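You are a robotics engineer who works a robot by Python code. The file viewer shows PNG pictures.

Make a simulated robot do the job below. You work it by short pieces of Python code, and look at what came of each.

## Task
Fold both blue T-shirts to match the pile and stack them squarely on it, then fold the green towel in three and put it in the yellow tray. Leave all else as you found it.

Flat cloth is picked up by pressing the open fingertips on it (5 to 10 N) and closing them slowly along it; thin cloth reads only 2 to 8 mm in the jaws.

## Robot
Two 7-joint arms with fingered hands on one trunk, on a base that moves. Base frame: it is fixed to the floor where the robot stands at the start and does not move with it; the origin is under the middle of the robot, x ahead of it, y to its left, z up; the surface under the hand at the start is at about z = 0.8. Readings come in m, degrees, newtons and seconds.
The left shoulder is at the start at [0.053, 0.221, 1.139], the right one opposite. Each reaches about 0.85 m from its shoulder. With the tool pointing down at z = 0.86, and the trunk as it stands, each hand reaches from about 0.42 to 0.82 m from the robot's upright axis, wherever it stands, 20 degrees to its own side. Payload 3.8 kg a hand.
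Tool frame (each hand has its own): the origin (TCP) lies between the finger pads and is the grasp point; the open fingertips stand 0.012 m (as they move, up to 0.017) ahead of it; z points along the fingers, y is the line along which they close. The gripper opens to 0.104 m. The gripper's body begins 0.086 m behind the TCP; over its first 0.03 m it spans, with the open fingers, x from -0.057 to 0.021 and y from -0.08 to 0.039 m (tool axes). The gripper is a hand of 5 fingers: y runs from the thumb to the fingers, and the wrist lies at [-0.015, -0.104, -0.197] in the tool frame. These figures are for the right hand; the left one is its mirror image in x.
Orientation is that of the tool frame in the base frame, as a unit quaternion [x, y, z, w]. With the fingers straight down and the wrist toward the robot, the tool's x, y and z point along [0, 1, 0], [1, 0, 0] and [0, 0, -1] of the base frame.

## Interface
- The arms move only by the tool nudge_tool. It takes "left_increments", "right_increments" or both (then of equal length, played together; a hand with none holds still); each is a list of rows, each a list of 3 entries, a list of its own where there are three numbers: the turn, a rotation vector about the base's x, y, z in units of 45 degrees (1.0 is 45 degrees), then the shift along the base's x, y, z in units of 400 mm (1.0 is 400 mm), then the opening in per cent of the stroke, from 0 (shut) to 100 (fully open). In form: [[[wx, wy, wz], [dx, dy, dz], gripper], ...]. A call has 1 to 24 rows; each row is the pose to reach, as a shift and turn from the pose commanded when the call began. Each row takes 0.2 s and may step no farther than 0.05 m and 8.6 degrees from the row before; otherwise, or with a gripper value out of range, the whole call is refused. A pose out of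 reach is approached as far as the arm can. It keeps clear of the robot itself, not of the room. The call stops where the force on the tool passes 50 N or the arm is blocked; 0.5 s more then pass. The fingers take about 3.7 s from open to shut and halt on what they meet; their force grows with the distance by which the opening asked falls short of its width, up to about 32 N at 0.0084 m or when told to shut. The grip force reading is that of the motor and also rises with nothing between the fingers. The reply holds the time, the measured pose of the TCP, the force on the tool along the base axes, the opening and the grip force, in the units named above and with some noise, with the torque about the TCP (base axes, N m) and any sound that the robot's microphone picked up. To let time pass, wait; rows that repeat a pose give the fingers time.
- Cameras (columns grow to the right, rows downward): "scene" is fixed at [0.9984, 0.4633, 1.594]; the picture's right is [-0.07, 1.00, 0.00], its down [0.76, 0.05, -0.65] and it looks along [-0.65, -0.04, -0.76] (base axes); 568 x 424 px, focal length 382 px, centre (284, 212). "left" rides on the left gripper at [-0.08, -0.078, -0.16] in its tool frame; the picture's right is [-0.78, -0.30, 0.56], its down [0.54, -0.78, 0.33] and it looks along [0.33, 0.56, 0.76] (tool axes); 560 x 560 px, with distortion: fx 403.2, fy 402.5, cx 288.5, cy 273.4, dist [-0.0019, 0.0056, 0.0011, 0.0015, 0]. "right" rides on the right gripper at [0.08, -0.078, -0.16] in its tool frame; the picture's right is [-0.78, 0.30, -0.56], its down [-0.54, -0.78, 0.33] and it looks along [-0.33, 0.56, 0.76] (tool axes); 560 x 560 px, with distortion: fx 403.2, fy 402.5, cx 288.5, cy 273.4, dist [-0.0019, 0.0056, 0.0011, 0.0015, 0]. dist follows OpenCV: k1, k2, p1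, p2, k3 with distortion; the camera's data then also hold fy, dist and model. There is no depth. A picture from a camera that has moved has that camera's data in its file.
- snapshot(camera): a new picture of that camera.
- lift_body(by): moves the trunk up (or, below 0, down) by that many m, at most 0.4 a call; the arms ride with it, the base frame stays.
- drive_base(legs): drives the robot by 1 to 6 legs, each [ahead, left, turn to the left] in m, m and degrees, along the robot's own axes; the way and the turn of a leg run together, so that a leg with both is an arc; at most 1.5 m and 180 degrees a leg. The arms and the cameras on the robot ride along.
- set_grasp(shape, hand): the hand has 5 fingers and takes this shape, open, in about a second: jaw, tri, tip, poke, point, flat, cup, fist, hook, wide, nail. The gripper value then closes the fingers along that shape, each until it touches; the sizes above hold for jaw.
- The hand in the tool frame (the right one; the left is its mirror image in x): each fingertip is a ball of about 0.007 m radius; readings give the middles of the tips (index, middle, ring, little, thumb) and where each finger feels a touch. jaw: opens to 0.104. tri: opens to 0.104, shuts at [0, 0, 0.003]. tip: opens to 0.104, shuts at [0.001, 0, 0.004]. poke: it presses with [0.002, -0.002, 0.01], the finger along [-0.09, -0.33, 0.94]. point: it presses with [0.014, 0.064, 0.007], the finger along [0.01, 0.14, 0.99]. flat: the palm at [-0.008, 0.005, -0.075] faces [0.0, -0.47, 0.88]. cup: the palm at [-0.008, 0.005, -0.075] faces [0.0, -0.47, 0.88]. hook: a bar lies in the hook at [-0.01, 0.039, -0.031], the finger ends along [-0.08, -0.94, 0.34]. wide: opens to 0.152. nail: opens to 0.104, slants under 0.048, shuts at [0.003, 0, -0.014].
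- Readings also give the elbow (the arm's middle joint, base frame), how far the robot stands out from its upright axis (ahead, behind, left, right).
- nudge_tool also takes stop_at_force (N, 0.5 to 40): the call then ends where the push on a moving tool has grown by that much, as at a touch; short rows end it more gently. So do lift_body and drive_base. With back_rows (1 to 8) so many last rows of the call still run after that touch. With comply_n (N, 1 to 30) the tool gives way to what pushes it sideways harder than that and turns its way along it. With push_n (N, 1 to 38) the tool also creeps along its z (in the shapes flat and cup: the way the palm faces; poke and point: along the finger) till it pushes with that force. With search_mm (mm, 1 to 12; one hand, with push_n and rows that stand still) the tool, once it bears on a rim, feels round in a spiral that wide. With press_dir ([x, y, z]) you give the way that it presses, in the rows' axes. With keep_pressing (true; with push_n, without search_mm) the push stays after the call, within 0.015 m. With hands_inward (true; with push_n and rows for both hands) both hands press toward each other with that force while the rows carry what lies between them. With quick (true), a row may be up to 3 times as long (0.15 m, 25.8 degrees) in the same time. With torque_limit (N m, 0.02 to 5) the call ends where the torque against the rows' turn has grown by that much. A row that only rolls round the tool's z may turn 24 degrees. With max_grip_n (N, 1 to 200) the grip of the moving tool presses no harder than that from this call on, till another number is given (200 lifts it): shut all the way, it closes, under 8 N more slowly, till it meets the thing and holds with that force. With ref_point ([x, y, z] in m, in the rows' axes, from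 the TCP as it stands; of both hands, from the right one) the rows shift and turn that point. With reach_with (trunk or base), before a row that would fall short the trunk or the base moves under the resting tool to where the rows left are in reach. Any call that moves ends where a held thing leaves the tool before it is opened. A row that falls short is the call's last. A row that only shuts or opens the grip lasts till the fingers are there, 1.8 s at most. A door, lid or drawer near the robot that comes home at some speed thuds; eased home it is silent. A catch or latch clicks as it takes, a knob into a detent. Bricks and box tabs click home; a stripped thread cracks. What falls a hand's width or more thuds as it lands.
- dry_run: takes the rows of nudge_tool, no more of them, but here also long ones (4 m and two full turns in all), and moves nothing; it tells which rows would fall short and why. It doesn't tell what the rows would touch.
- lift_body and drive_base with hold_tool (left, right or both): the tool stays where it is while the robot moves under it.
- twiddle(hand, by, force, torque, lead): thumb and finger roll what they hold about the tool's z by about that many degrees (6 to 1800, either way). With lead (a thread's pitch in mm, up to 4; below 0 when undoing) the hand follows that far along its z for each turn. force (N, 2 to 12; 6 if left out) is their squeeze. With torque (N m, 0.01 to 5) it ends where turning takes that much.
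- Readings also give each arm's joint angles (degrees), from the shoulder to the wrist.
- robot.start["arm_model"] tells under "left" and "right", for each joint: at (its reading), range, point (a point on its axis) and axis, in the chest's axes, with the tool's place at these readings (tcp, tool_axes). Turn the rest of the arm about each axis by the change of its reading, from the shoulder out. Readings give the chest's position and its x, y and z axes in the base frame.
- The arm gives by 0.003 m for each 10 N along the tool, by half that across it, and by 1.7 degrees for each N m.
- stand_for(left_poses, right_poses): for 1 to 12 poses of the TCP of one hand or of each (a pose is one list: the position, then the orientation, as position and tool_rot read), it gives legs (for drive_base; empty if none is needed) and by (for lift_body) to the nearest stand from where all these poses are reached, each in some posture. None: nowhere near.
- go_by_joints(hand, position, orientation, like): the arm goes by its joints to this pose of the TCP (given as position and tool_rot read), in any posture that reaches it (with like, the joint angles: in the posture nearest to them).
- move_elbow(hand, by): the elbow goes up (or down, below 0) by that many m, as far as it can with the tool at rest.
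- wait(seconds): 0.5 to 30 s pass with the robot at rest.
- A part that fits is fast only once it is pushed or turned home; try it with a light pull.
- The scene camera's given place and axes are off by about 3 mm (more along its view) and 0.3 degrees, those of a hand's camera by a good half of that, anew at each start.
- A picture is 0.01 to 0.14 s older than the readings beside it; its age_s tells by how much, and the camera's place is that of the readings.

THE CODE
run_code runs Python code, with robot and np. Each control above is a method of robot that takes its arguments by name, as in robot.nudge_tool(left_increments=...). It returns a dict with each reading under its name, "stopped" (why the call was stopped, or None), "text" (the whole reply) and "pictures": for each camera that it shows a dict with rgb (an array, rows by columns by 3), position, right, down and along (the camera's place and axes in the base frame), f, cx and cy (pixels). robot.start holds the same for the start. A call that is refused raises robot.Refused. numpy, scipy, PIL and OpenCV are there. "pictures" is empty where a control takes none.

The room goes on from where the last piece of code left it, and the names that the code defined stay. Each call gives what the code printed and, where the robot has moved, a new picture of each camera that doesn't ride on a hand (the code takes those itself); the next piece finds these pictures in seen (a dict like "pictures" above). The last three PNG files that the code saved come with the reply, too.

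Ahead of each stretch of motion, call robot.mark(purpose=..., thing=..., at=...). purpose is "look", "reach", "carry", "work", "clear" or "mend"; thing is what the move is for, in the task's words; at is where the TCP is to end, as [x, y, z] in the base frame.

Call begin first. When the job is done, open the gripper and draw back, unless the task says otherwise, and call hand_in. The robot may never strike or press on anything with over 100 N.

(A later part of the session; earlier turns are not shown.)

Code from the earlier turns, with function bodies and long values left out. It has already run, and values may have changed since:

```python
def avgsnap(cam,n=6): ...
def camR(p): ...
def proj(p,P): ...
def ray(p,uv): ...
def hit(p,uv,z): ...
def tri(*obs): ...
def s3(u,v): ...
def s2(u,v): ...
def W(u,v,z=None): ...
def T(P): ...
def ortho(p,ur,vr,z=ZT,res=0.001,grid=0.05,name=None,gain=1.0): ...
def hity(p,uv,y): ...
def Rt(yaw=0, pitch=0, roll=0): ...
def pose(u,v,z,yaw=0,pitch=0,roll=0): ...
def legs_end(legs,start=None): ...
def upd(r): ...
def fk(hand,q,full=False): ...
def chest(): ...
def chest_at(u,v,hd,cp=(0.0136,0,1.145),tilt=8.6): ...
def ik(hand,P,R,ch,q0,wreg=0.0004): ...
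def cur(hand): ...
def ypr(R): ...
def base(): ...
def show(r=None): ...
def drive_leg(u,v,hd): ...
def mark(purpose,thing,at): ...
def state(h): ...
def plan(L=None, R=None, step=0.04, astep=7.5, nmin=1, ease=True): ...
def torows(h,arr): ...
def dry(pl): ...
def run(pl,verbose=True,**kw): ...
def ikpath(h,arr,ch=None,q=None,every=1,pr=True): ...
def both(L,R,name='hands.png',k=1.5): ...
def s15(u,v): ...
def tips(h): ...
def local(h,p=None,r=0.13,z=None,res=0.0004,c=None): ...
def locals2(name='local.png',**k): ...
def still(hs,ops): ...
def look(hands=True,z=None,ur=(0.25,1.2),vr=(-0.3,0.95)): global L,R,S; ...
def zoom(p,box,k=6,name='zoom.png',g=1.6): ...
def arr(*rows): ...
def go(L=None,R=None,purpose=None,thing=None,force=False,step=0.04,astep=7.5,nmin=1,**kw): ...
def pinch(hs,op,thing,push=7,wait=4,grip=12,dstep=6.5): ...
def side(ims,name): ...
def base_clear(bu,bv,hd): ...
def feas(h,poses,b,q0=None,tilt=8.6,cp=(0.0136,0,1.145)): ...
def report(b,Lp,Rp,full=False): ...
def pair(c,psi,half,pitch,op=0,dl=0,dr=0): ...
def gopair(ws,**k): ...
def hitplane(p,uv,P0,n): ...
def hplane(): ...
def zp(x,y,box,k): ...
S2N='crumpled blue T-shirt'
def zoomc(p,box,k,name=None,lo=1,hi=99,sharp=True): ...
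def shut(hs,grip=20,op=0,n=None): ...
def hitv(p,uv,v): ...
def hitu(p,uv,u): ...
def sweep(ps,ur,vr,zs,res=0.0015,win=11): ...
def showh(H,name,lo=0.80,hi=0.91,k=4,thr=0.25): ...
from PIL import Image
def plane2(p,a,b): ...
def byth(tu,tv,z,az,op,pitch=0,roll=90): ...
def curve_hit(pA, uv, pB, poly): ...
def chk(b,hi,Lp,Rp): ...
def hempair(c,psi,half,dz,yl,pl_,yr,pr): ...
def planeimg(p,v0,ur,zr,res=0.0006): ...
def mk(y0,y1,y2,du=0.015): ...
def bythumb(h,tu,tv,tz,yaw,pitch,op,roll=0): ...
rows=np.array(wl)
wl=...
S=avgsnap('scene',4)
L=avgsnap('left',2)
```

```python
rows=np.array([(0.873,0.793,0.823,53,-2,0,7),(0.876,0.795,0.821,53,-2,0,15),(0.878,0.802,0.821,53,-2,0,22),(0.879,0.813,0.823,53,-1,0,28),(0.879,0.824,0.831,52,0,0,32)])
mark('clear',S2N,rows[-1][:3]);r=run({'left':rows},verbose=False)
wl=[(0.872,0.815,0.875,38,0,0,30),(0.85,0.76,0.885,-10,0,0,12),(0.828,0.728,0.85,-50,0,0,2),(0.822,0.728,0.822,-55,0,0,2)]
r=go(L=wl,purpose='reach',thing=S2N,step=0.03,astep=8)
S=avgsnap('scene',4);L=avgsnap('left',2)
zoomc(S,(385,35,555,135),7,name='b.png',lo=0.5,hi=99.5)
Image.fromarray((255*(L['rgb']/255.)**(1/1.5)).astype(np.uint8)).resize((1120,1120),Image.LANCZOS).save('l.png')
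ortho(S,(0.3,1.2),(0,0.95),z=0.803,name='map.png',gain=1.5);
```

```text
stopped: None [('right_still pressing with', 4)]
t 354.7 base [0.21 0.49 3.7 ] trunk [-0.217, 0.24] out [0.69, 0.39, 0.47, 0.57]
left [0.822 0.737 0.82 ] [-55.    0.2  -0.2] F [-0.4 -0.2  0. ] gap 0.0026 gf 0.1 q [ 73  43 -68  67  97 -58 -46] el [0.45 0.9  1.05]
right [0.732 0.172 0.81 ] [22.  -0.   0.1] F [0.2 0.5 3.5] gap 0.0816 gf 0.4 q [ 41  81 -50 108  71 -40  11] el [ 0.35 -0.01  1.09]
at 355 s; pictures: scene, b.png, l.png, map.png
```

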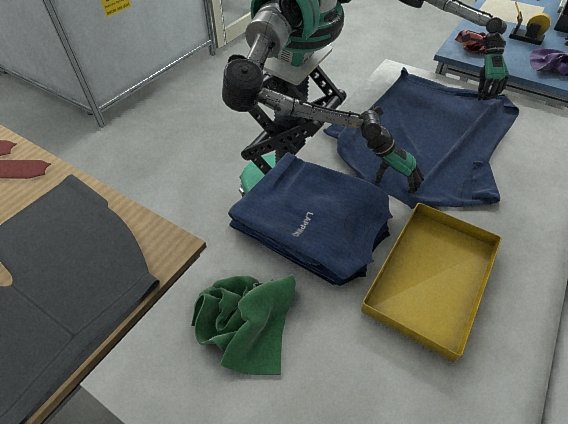

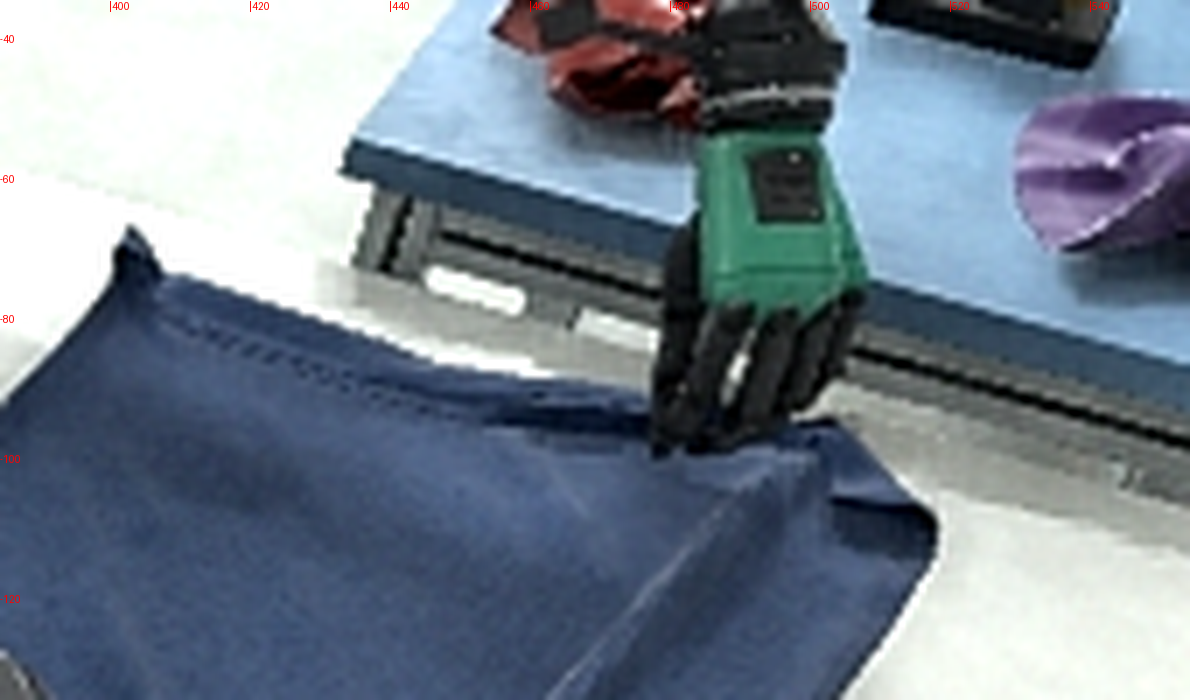

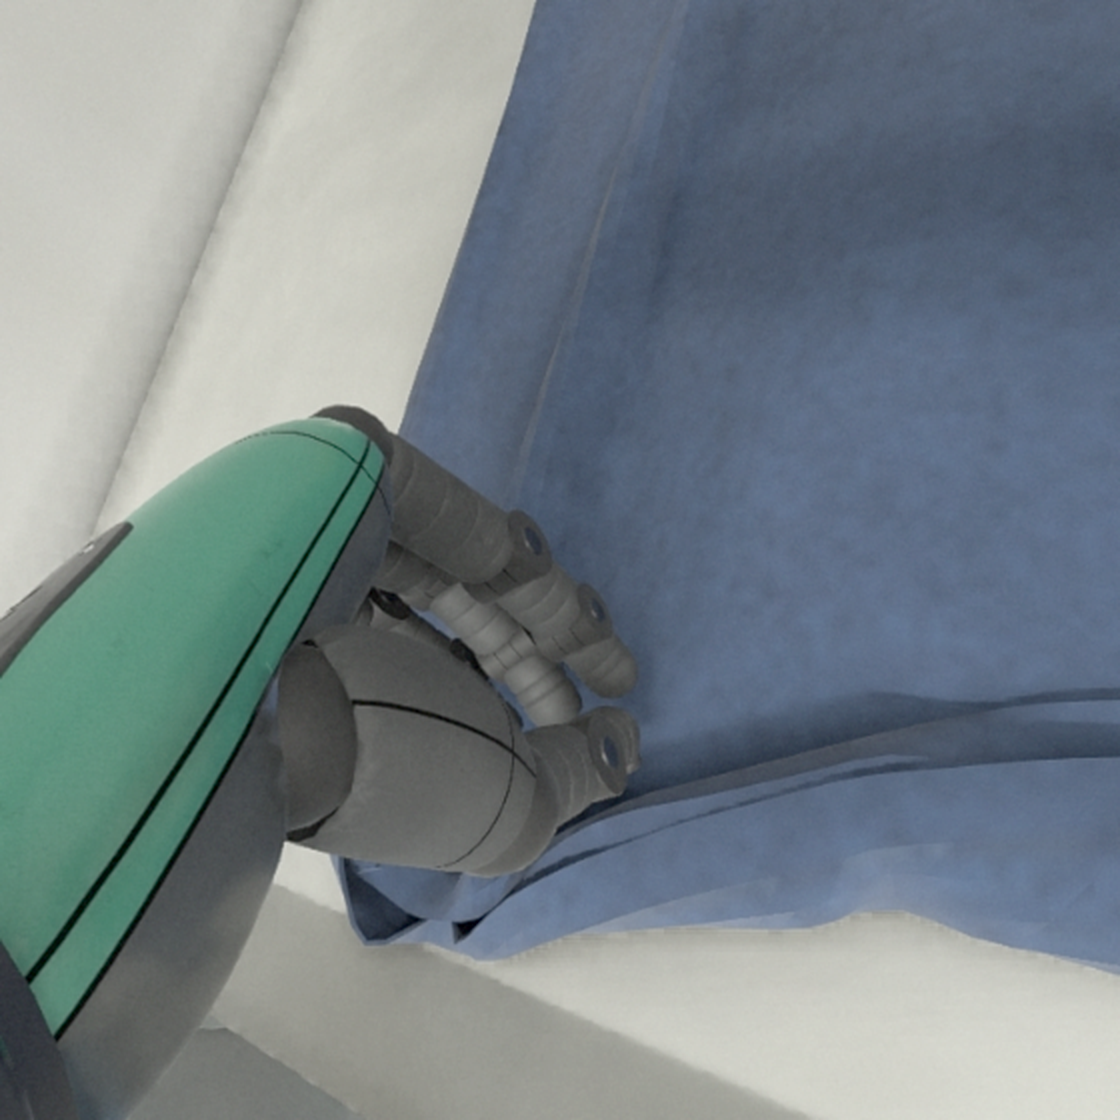

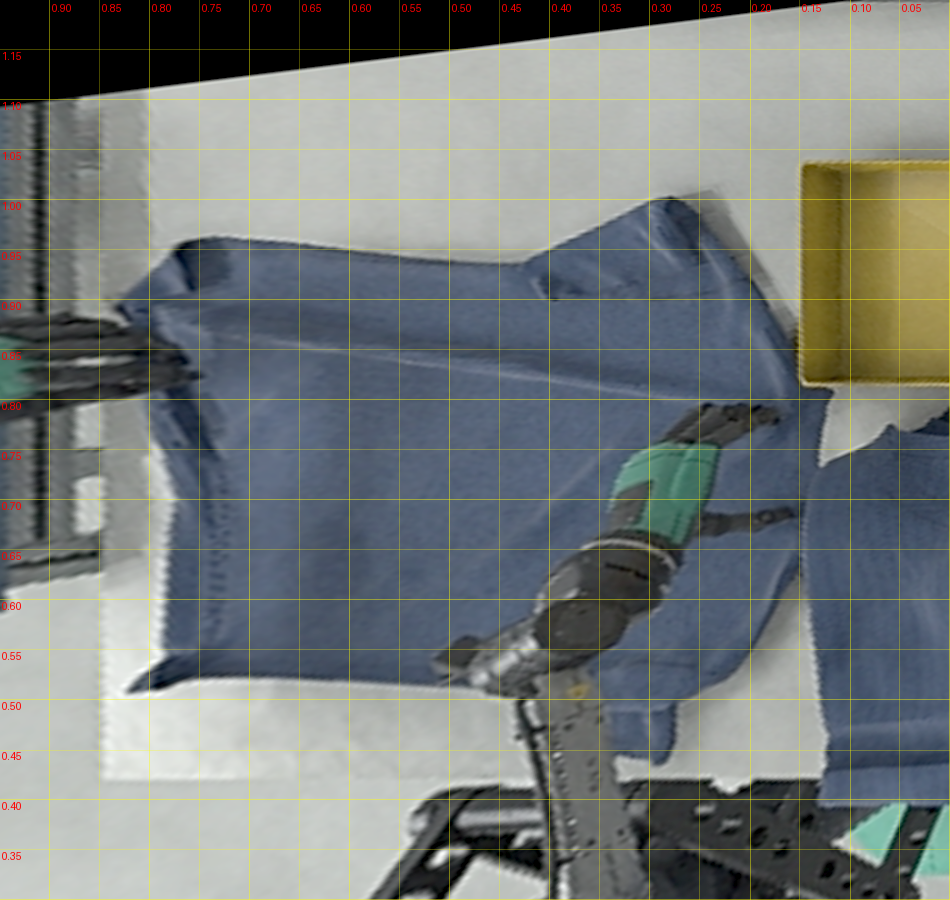

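```python
wl=[(0.80,0.768,0.814,-55,0,0,2),(0.72,0.785,0.813,-58,0,0,2),(0.62,0.792,0.813,-62,-3,0,2),(0.53,0.80,0.813,-68,-6,0,2),(0.485,0.812,0.816,-70,-8,0,2)]
pl=plan(L=wl,step=0.018);d=dry(pl);print(d,len(pl['left']))
ikpath('left',pl['left'][::4]);
if 'every row' in str(d):
    mark('work',S2N,wl[-1][:3]);r=run(pl)
    S=avgsnap('scene',4);L=avgsnap('left',2)
    zoomc(S,(375,35,555,135),7,name='b.png',lo=0.5,hi=99.5)
    Image.fromarray((255*(L['rgb']/255.)**(1/1.5)).astype(np.uint8)).resize((1120,1120),Image.LANCZOS).save('l.png')
    ortho(S,(0.3,1.2),(0,0.95),z=0.803,name='map.png',gain=1.5);
```

```text
[('every row is in reach', '')] 21
left [  0.82   0.74   0.82 -55.     0.14  -0.14] err 0.000 0.0 [ 72  44 -67  68  98 -58 -46] [0.45 0.91 1.05]
left [  0.76   0.78   0.81 -56.22   0.     0.  ] err 0.000 0.0 [ 67  57 -67  82 100 -56 -47] [0.4  0.95 1.05]
left [  0.69   0.79   0.81 -59.15  -0.48   0.  ] err 0.000 0.0 [ 62  70 -67  98 103 -52 -47] [0.34 0.98 1.07]
left [  0.62   0.79   0.81 -62.13  -3.08   0.  ] err 0.000 0.0 [ 59  82 -69 112 103 -49 -47] [0.29 1.   1.1 ]
left [  0.55   0.8    0.81 -67.05  -5.41   0.  ] err 0.000 0.0 [ 57  94 -72 124 105 -47 -52] [0.25 1.01 1.14]
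left [  0.48   0.81   0.82 -70.    -8.     0.  ] err 0.000 0.0 [ 56 105 -75 133 107 -45 -59] [0.2  1.   1.18]
stopped: None [('right_still pressing with', 4)]
t 359.4 base [0.21 0.49 3.7 ] trunk [-0.217, 0.24] out [0.58, 0.39, 0.58, 0.57]
left [0.485 0.812 0.817] [-69.8  -8.1   0.4] F [ 0.  -0.2 -0.1] gap 0.0026 gf 0.1 q [ 55 106 -74 133 107 -44 -59] el [0.2  1.   1.18]
right [0.732 0.173 0.81 ] [22.   0.1  0.1] F [0.1 0.2 4.4] gap 0.0814 gf 0.5 q [ 41  81 -50 108  70 -40  11] el [ 0.35 -0.01  1.09]
at 359 s; pictures: scene, b.png, l.png, map.png
```

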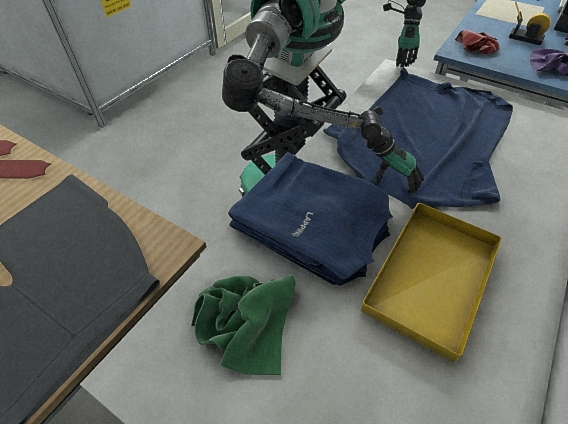

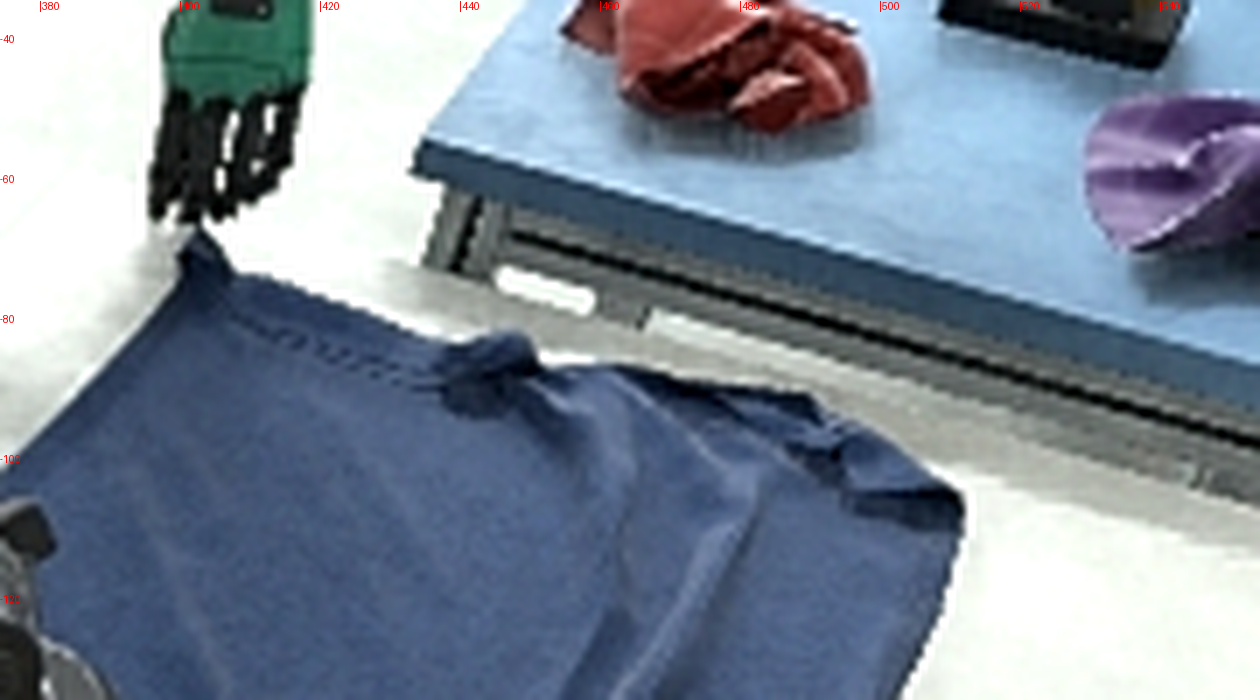

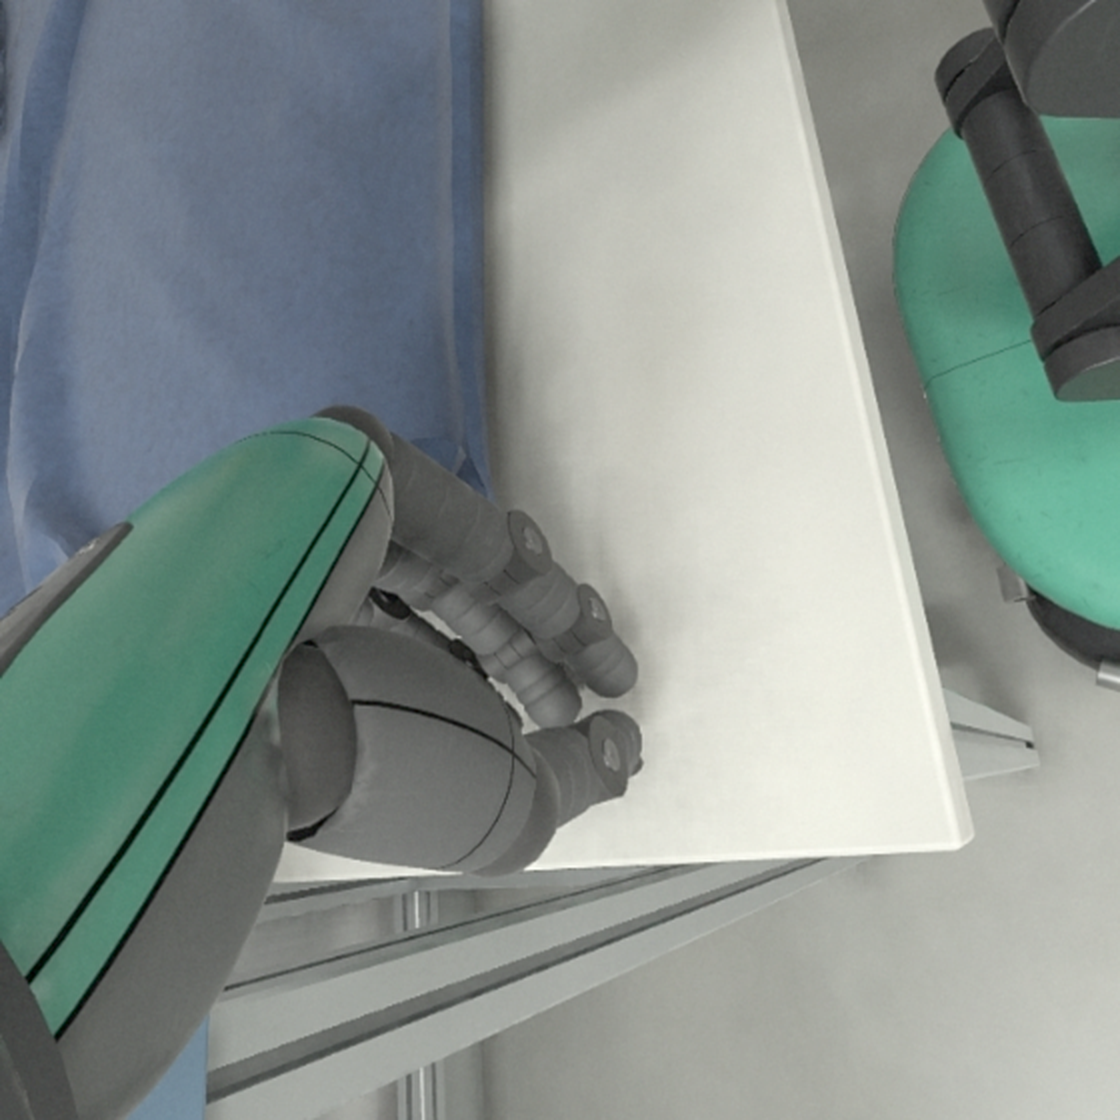

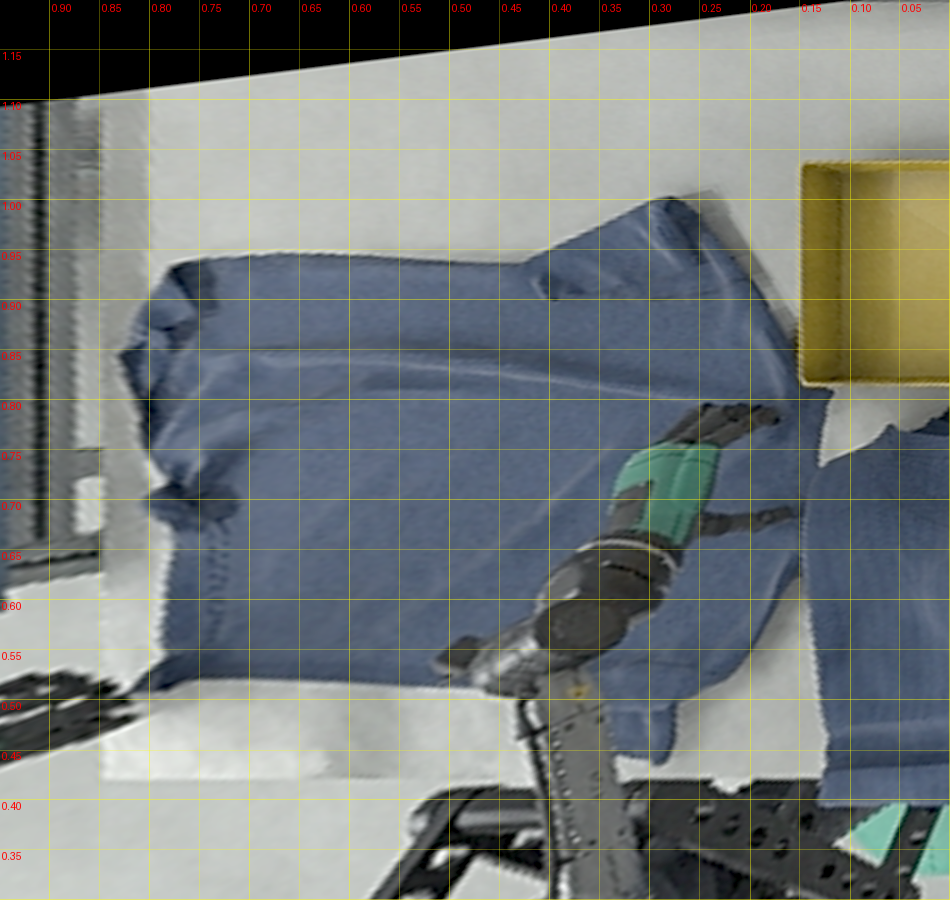

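```python
wl=[(0.485,0.805,0.86,-72,-10,0,25),(0.515,0.755,0.885,-78,-16,0,55)]
r=go(L=wl,purpose='mend',thing=S2N,step=0.025)
S=avgsnap('scene',8);L=avgsnap('left',3)
zoomc(S,(380,50,530,125),9,name='b.png',lo=0.5,hi=99.5)
Image.fromarray((255*(L['rgb']/255.)**(1/1.7)).astype(np.uint8)).resize((1120,1120),Image.LANCZOS).save('l.png')
a=ortho(L,(0.45,0.75),(0.62,0.87),z=0.808,res=0.0004,gain=1.7);b=ortho(S,(0.45,0.75),(0.62,0.87),z=0.808,res=0.0004,gain=2.0);side([a,b],'a.png')
```

```text
stopped: None [('right_still pressing with', 4)]
t 361.1 base [0.21 0.49 3.7 ] trunk [-0.217, 0.24] out [0.58, 0.39, 0.58, 0.57]
left [0.515 0.755 0.886] [-78.  -15.9  -0.2] F [-0.5  0.2  0.1] gap 0.0521 gf 0.0 q [ 59  90 -57 136  98 -68 -38] el [0.26 1.01 1.14]
right [0.732 0.173 0.81 ] [22.   0.1  0.1] F [0.4 0.2 3.9] gap 0.0814 gf 0.7 q [ 41  81 -50 108  70 -40  11] el [ 0.35 -0.01  1.09]
at 361 s; pictures: scene, b.png, l.png, a.png
```

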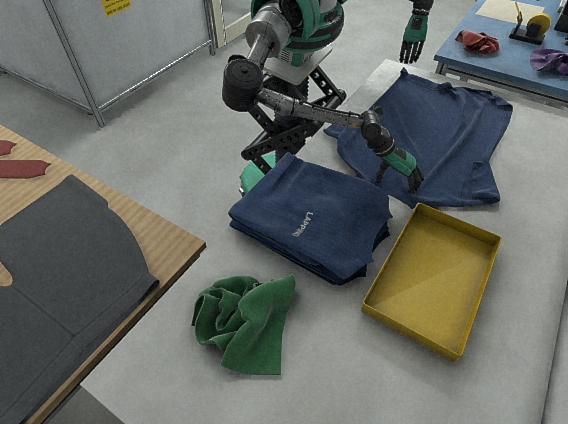

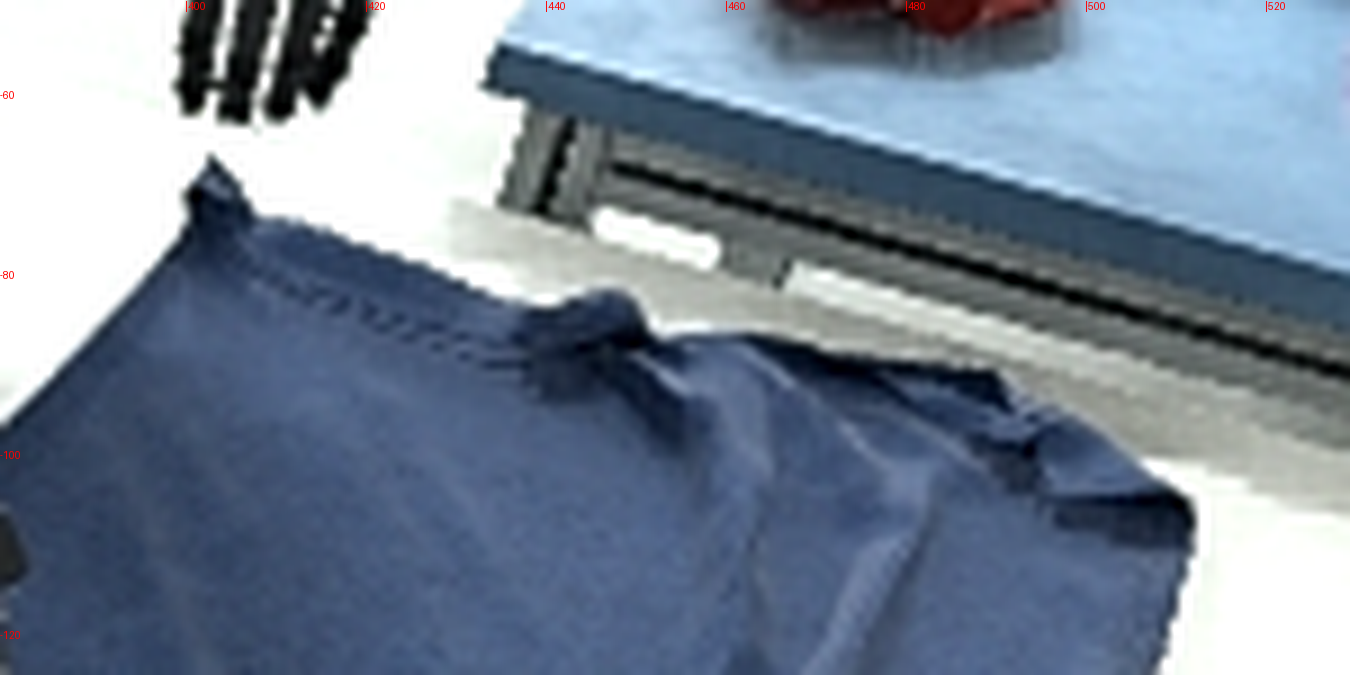

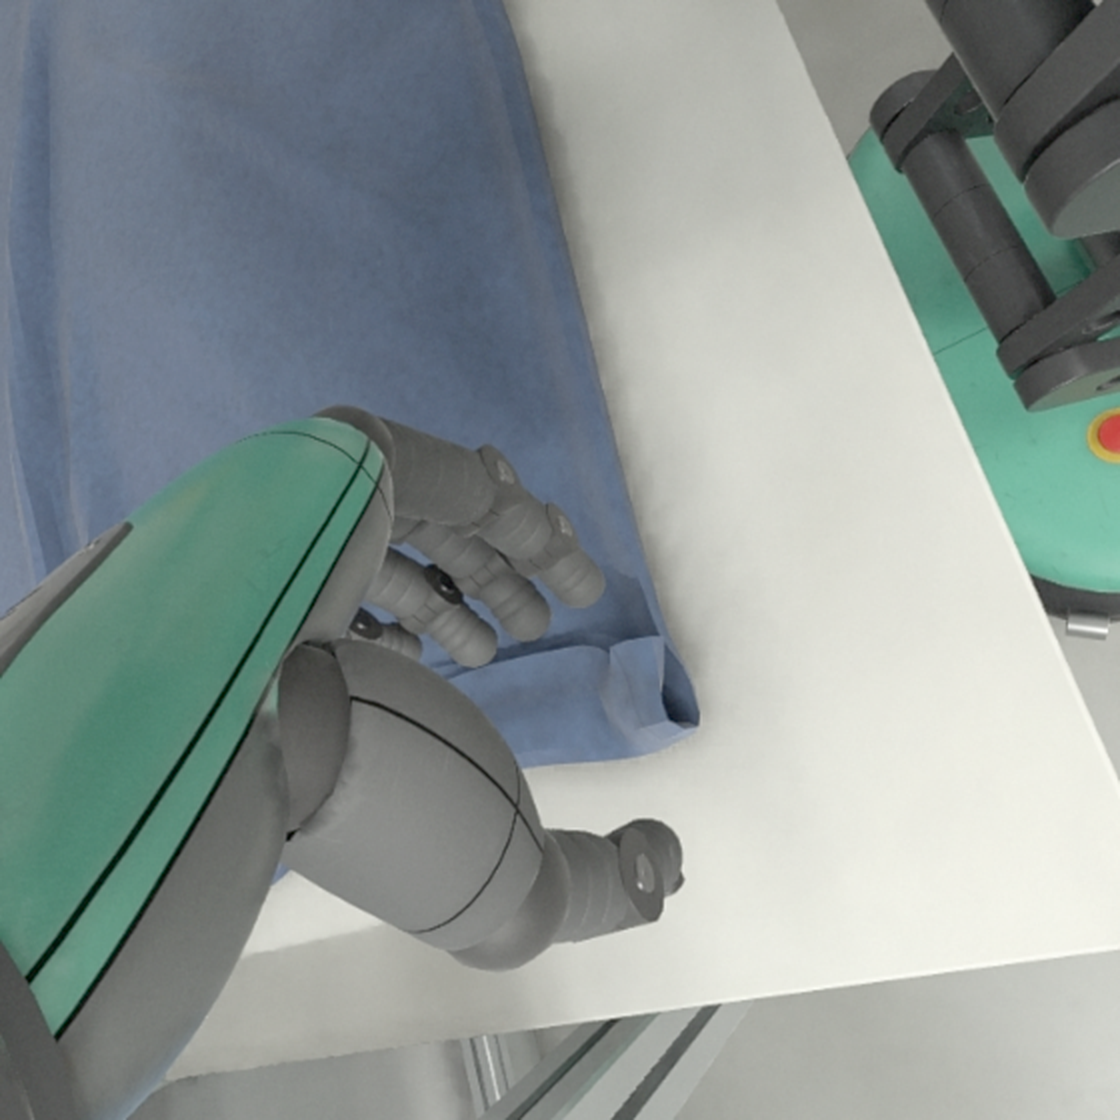

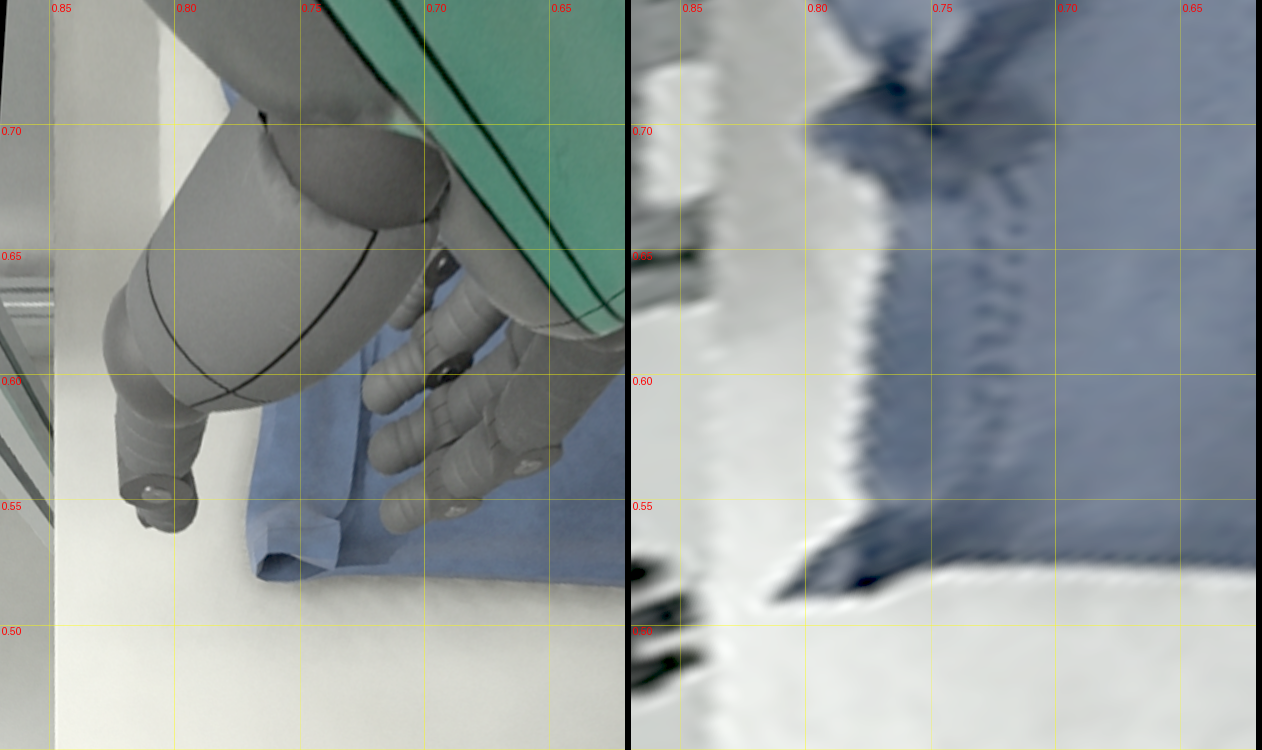

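```python
def byindex(h,tu,tv,tz,yaw,pitch,op,roll=0):
    hh=0.007+0.052*op/100
    t=T(Rt(yaw,pitch,roll)@np.array([-0.006 if h=='left' else 0.006,hh,0.004]))
    return (tu-t[0],tv-t[1],tz-t[2],yaw,pitch,roll,op)
wl=[byindex('left',0.532,0.710,0.83,-84,-22,48),byindex('left',0.533,0.714,0.811,-85,-22,48)]
r=go(L=wl,purpose='mend',thing=S2N,step=0.02)
print(tips('left').round(3))
r=go(L=[byindex('left',0.533,0.745,0.811,-85,-22,48)],step=0.008)
S=avgsnap('scene',4);L=avgsnap('left',3)
zoomc(S,(380,40,470,110),10,name='b.png',lo=0.5,hi=99.5)
zoom(L,(180,220,440,480),k=4,name='l.png',g=1.8)
print(tips('left').round(3))
```

```text
stopped: None [('right_still pressing with', 4)]
t 362.4 base [0.21 0.49 3.7 ] trunk [-0.217, 0.24] out [0.58, 0.39, 0.57, 0.57]
left [0.536 0.742 0.826] [-84.8 -22.4  -0.3] F [-0.5 -0.4  0.2] gap 0.0504 gf 0.1 q [ 55  76 -62 130  82 -74 -37] el [0.32 0.99 1.08]
right [0.732 0.172 0.81 ] [22.   0.1  0.1] F [0.2 0.2 4.3] gap 0.0814 gf 0.8 q [ 41  81 -50 108  70 -40  11] el [ 0.35 -0.01  1.09]
[[0.533 0.713 0.81 ]
 [0.55  0.715 0.81 ]
 [0.566 0.714 0.813]
 [0.581 0.71  0.823]
 [0.534 0.774 0.836]]
stopped: None [('right_still pressing with', 4)]
t 363.7 base [0.21 0.49 3.7 ] trunk [-0.217, 0.24] out [0.58, 0.39, 0.58, 0.57]
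left [0.536 0.774 0.827] [-85.2 -21.7   0. ] F [-0.5 -0.6 -0.1] gap 0.0504 gf 0.1 q [ 54  82 -61 129  86 -71 -44] el [0.29 1.   1.1 ]
right [0.732 0.173 0.81 ] [22.   0.1  0.1] F [0.4 0.3 4.3] gap 0.0814 gf 0.2 q [ 41  81 -50 108  70 -40  11] el [ 0.35 -0.01  1.09]
[[0.532 0.745 0.811]
 [0.55  0.747 0.811]
 [0.566 0.746 0.814]
 [0.581 0.742 0.825]
 [0.534 0.806 0.836]]
at 364 s; pictures: scene, b.png, l.png
```

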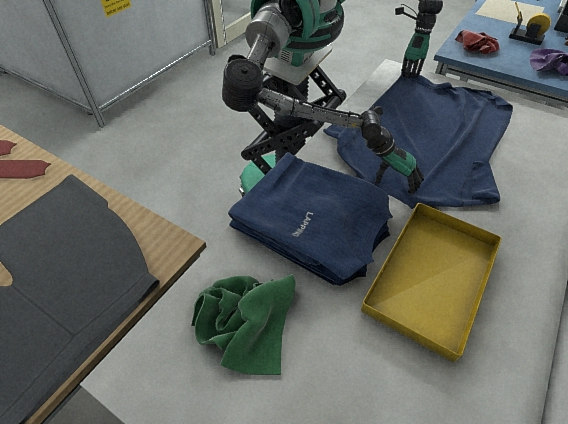

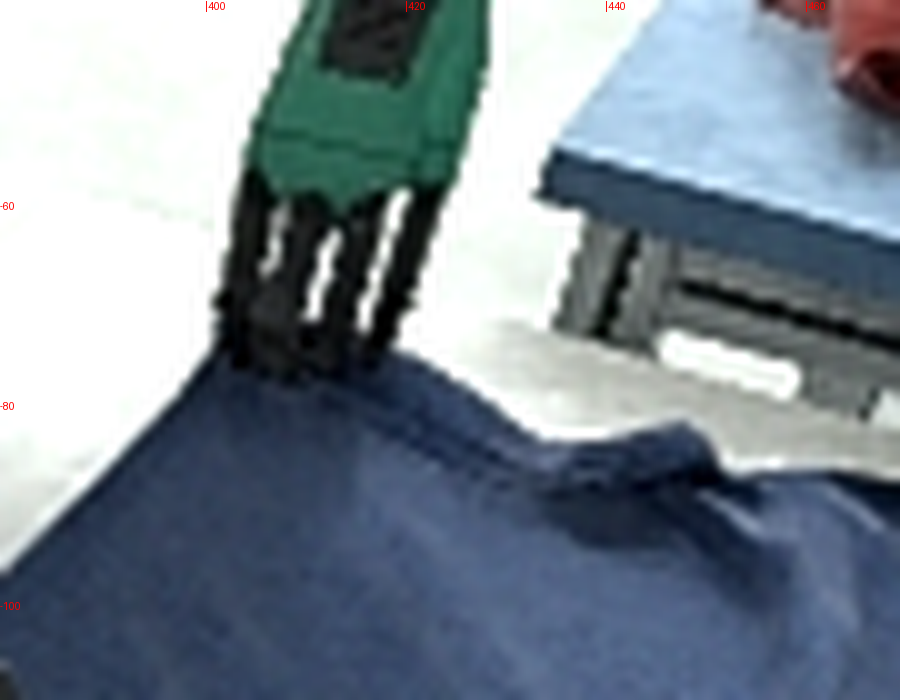

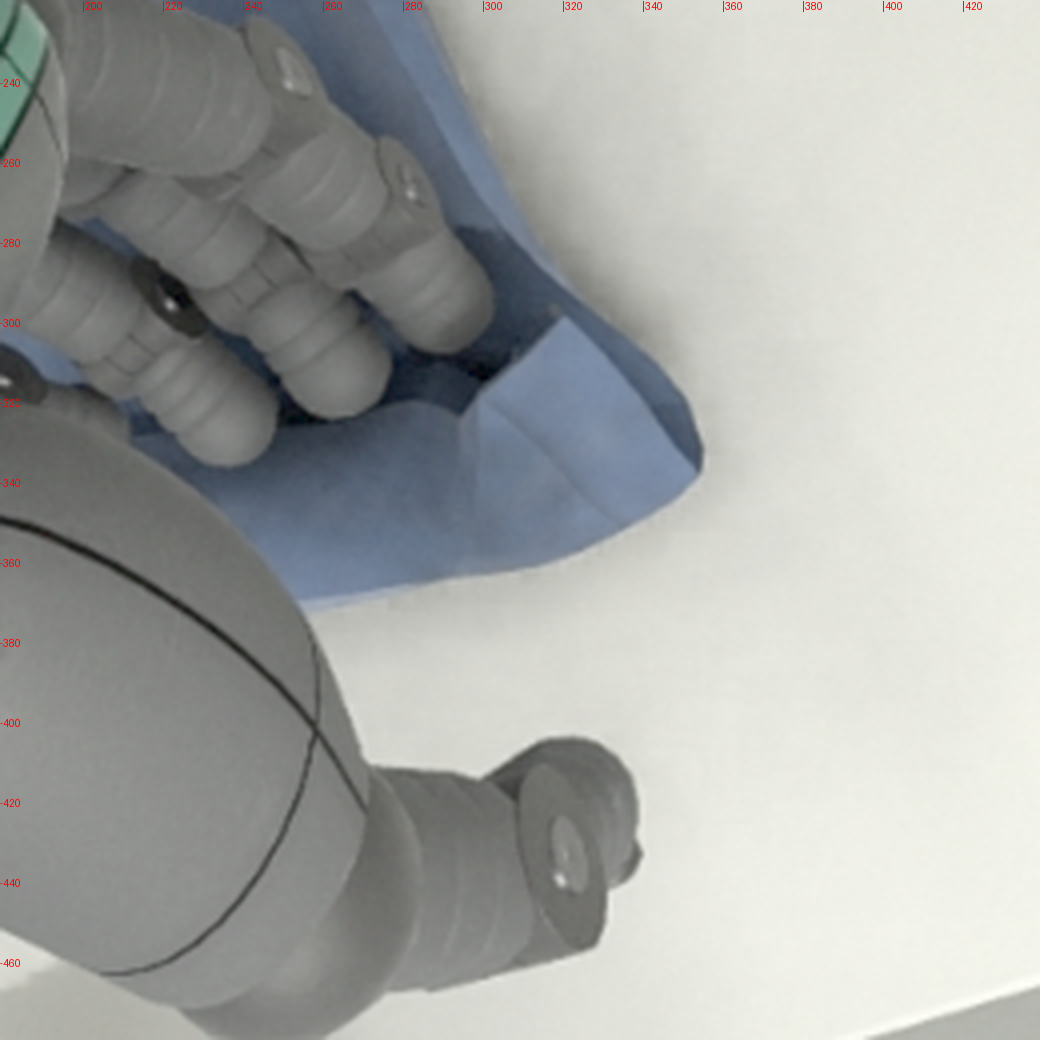

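```python
r=go(L=[byindex('left',0.529,0.752,0.8082,-92,-22,48,-3),byindex('left',0.527,0.818,0.8082,-92,-20,48,-3)],purpose='mend',thing=S2N,step=0.012)
S=avgsnap('scene',4);L=avgsnap('left',3)
zoomc(S,(380,40,470,110),10,name='b.png',lo=0.5,hi=99.5)
zoom(L,(140,140,440,480),k=3,name='l.png',g=1.8)
print(tips('left').round(3))
```

```text
stopped: None [('right_still pressing with', 4)]
t 365.7 base [0.21 0.49 3.7 ] trunk [-0.217, 0.24] out [0.58, 0.39, 0.58, 0.57]
left [0.534 0.846 0.823] [-92.  -20.1  -2.5] F [-0.3 -0.4  0.4] gap 0.0493 gf 0.2 q [ 52  89 -60 120  98 -71 -66] el [0.27 1.   1.12]
right [0.732 0.172 0.81 ] [22.   0.1  0.1] F [0.4 0.5 4. ] gap 0.0814 gf 0.2 q [ 41  81 -50 108  70 -40  11] el [ 0.35 -0.01  1.09]
[[0.526 0.817 0.809]
 [0.544 0.817 0.807]
 [0.56  0.815 0.81 ]
 [0.575 0.81  0.82 ]
 [0.535 0.879 0.832]]
at 366 s; pictures: scene, b.png, l.png
```

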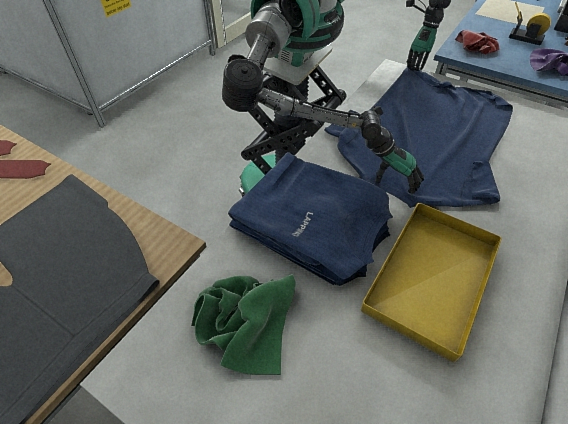

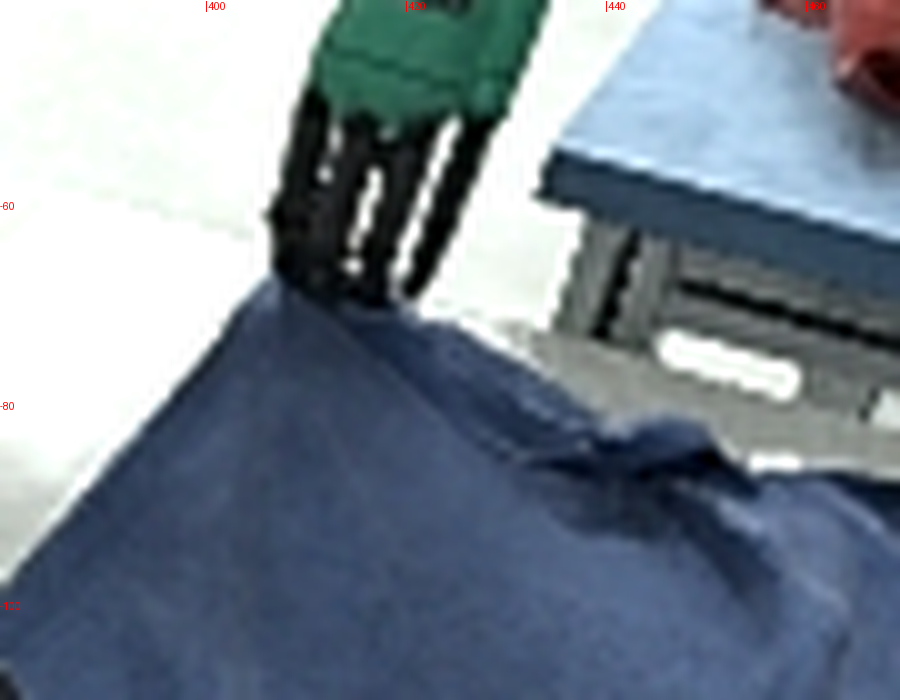

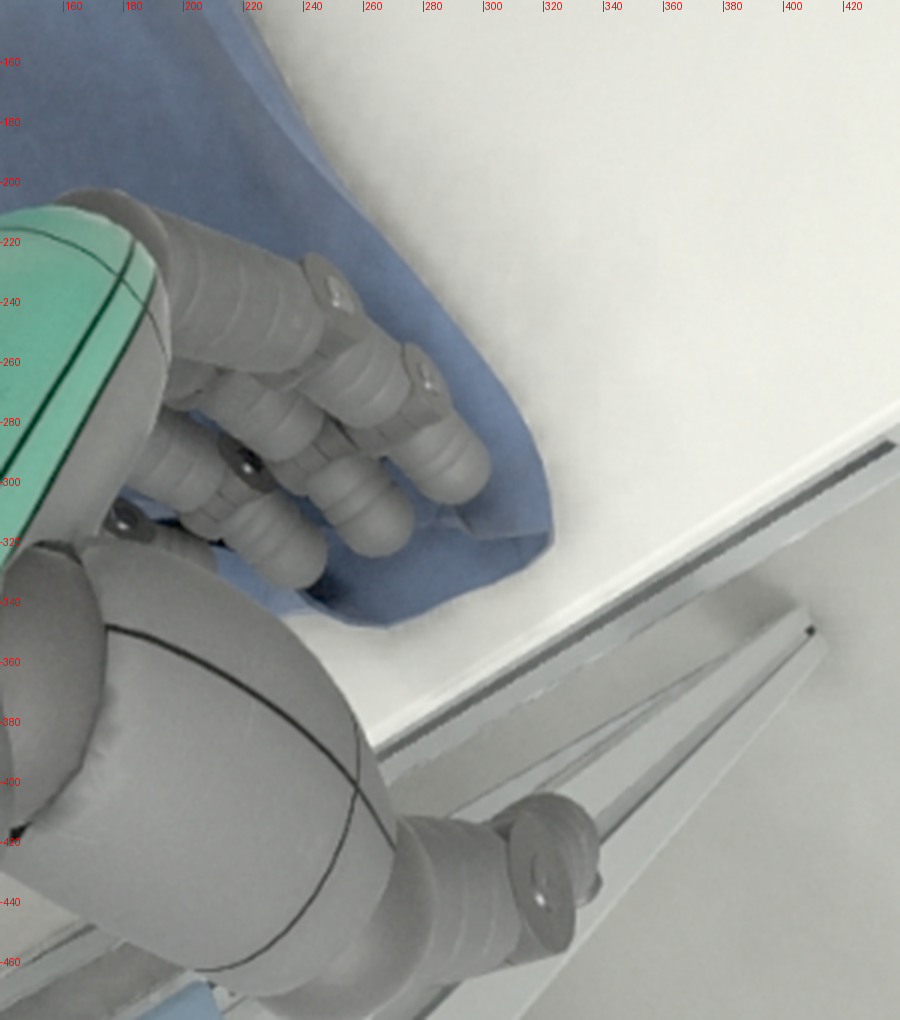

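```python
print(base_clear(0.19,0.55,38))
wl=[(0.534,0.848,0.85,-90,-18,-2,46),(0.56,0.76,0.905,-68,-8,0,42),(0.625,0.57,0.915,-34,0,0,40)]
wr=[(0.734,0.176,0.845,22,0,0,85),(0.76,0.195,0.895,22,8,0,72),(0.785,0.20,0.905,21,20,0,60)]
r=go(L=wl,R=wr,purpose='mend',thing=S2N,step=0.04)
r=upd(robot.drive_base(legs=[drive_leg(0.19,0.55,38)]));show(r)
look(ur=(0.3,1.2),vr=(0.0,0.95))
zoomc(S,(380,40,540,130),8,name='b.png',lo=0.5,hi=99.5)
```

```text
(np.float64(0.101), np.float64(0.045))
stopped: None []
t 368.3 base [0.21 0.49 3.7 ] trunk [-0.217, 0.24] out [0.61, 0.39, 0.5, 0.58]
left [0.626 0.57  0.915] [-34.3  -0.2   0. ] F [-0.3 -0.5 -0.1] gap 0.04 gf 0.2 q [ 66  51 -62 132  54 -74  37] el [0.42 0.93 1.04]
right [0.785 0.2   0.903] [21.1 19.5  0.1] F [-0.1  0.   0.1] gap 0.0607 gf 0.0 q [ 42  84 -44 112  63 -27  21] el [ 0.34 -0.01  1.1 ]
stopped: None []
t 370.4 base [ 0.191  0.543 38.7  ] trunk [-0.217, 0.24] out [0.61, 0.36, 0.5, 0.58]
left [0.484 0.85  0.915] [ 0.8 -0.1 -0. ] F [ 0.1 -0.2 -0.2] gap 0.04 gf 0.0 q [ 66  52 -62 132  54 -74  37] el [0.1  1.03 1.04]
right [0.828 0.639 0.903] [56.3 19.5  0.2] F [-0.1 -0.   0.1] gap 0.0625 gf 0.1 q [ 42  84 -44 112  63 -27  21] el [0.59 0.21 1.1 ]
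at 370 s; pictures: scene, map.png, hands.png, b.png
```

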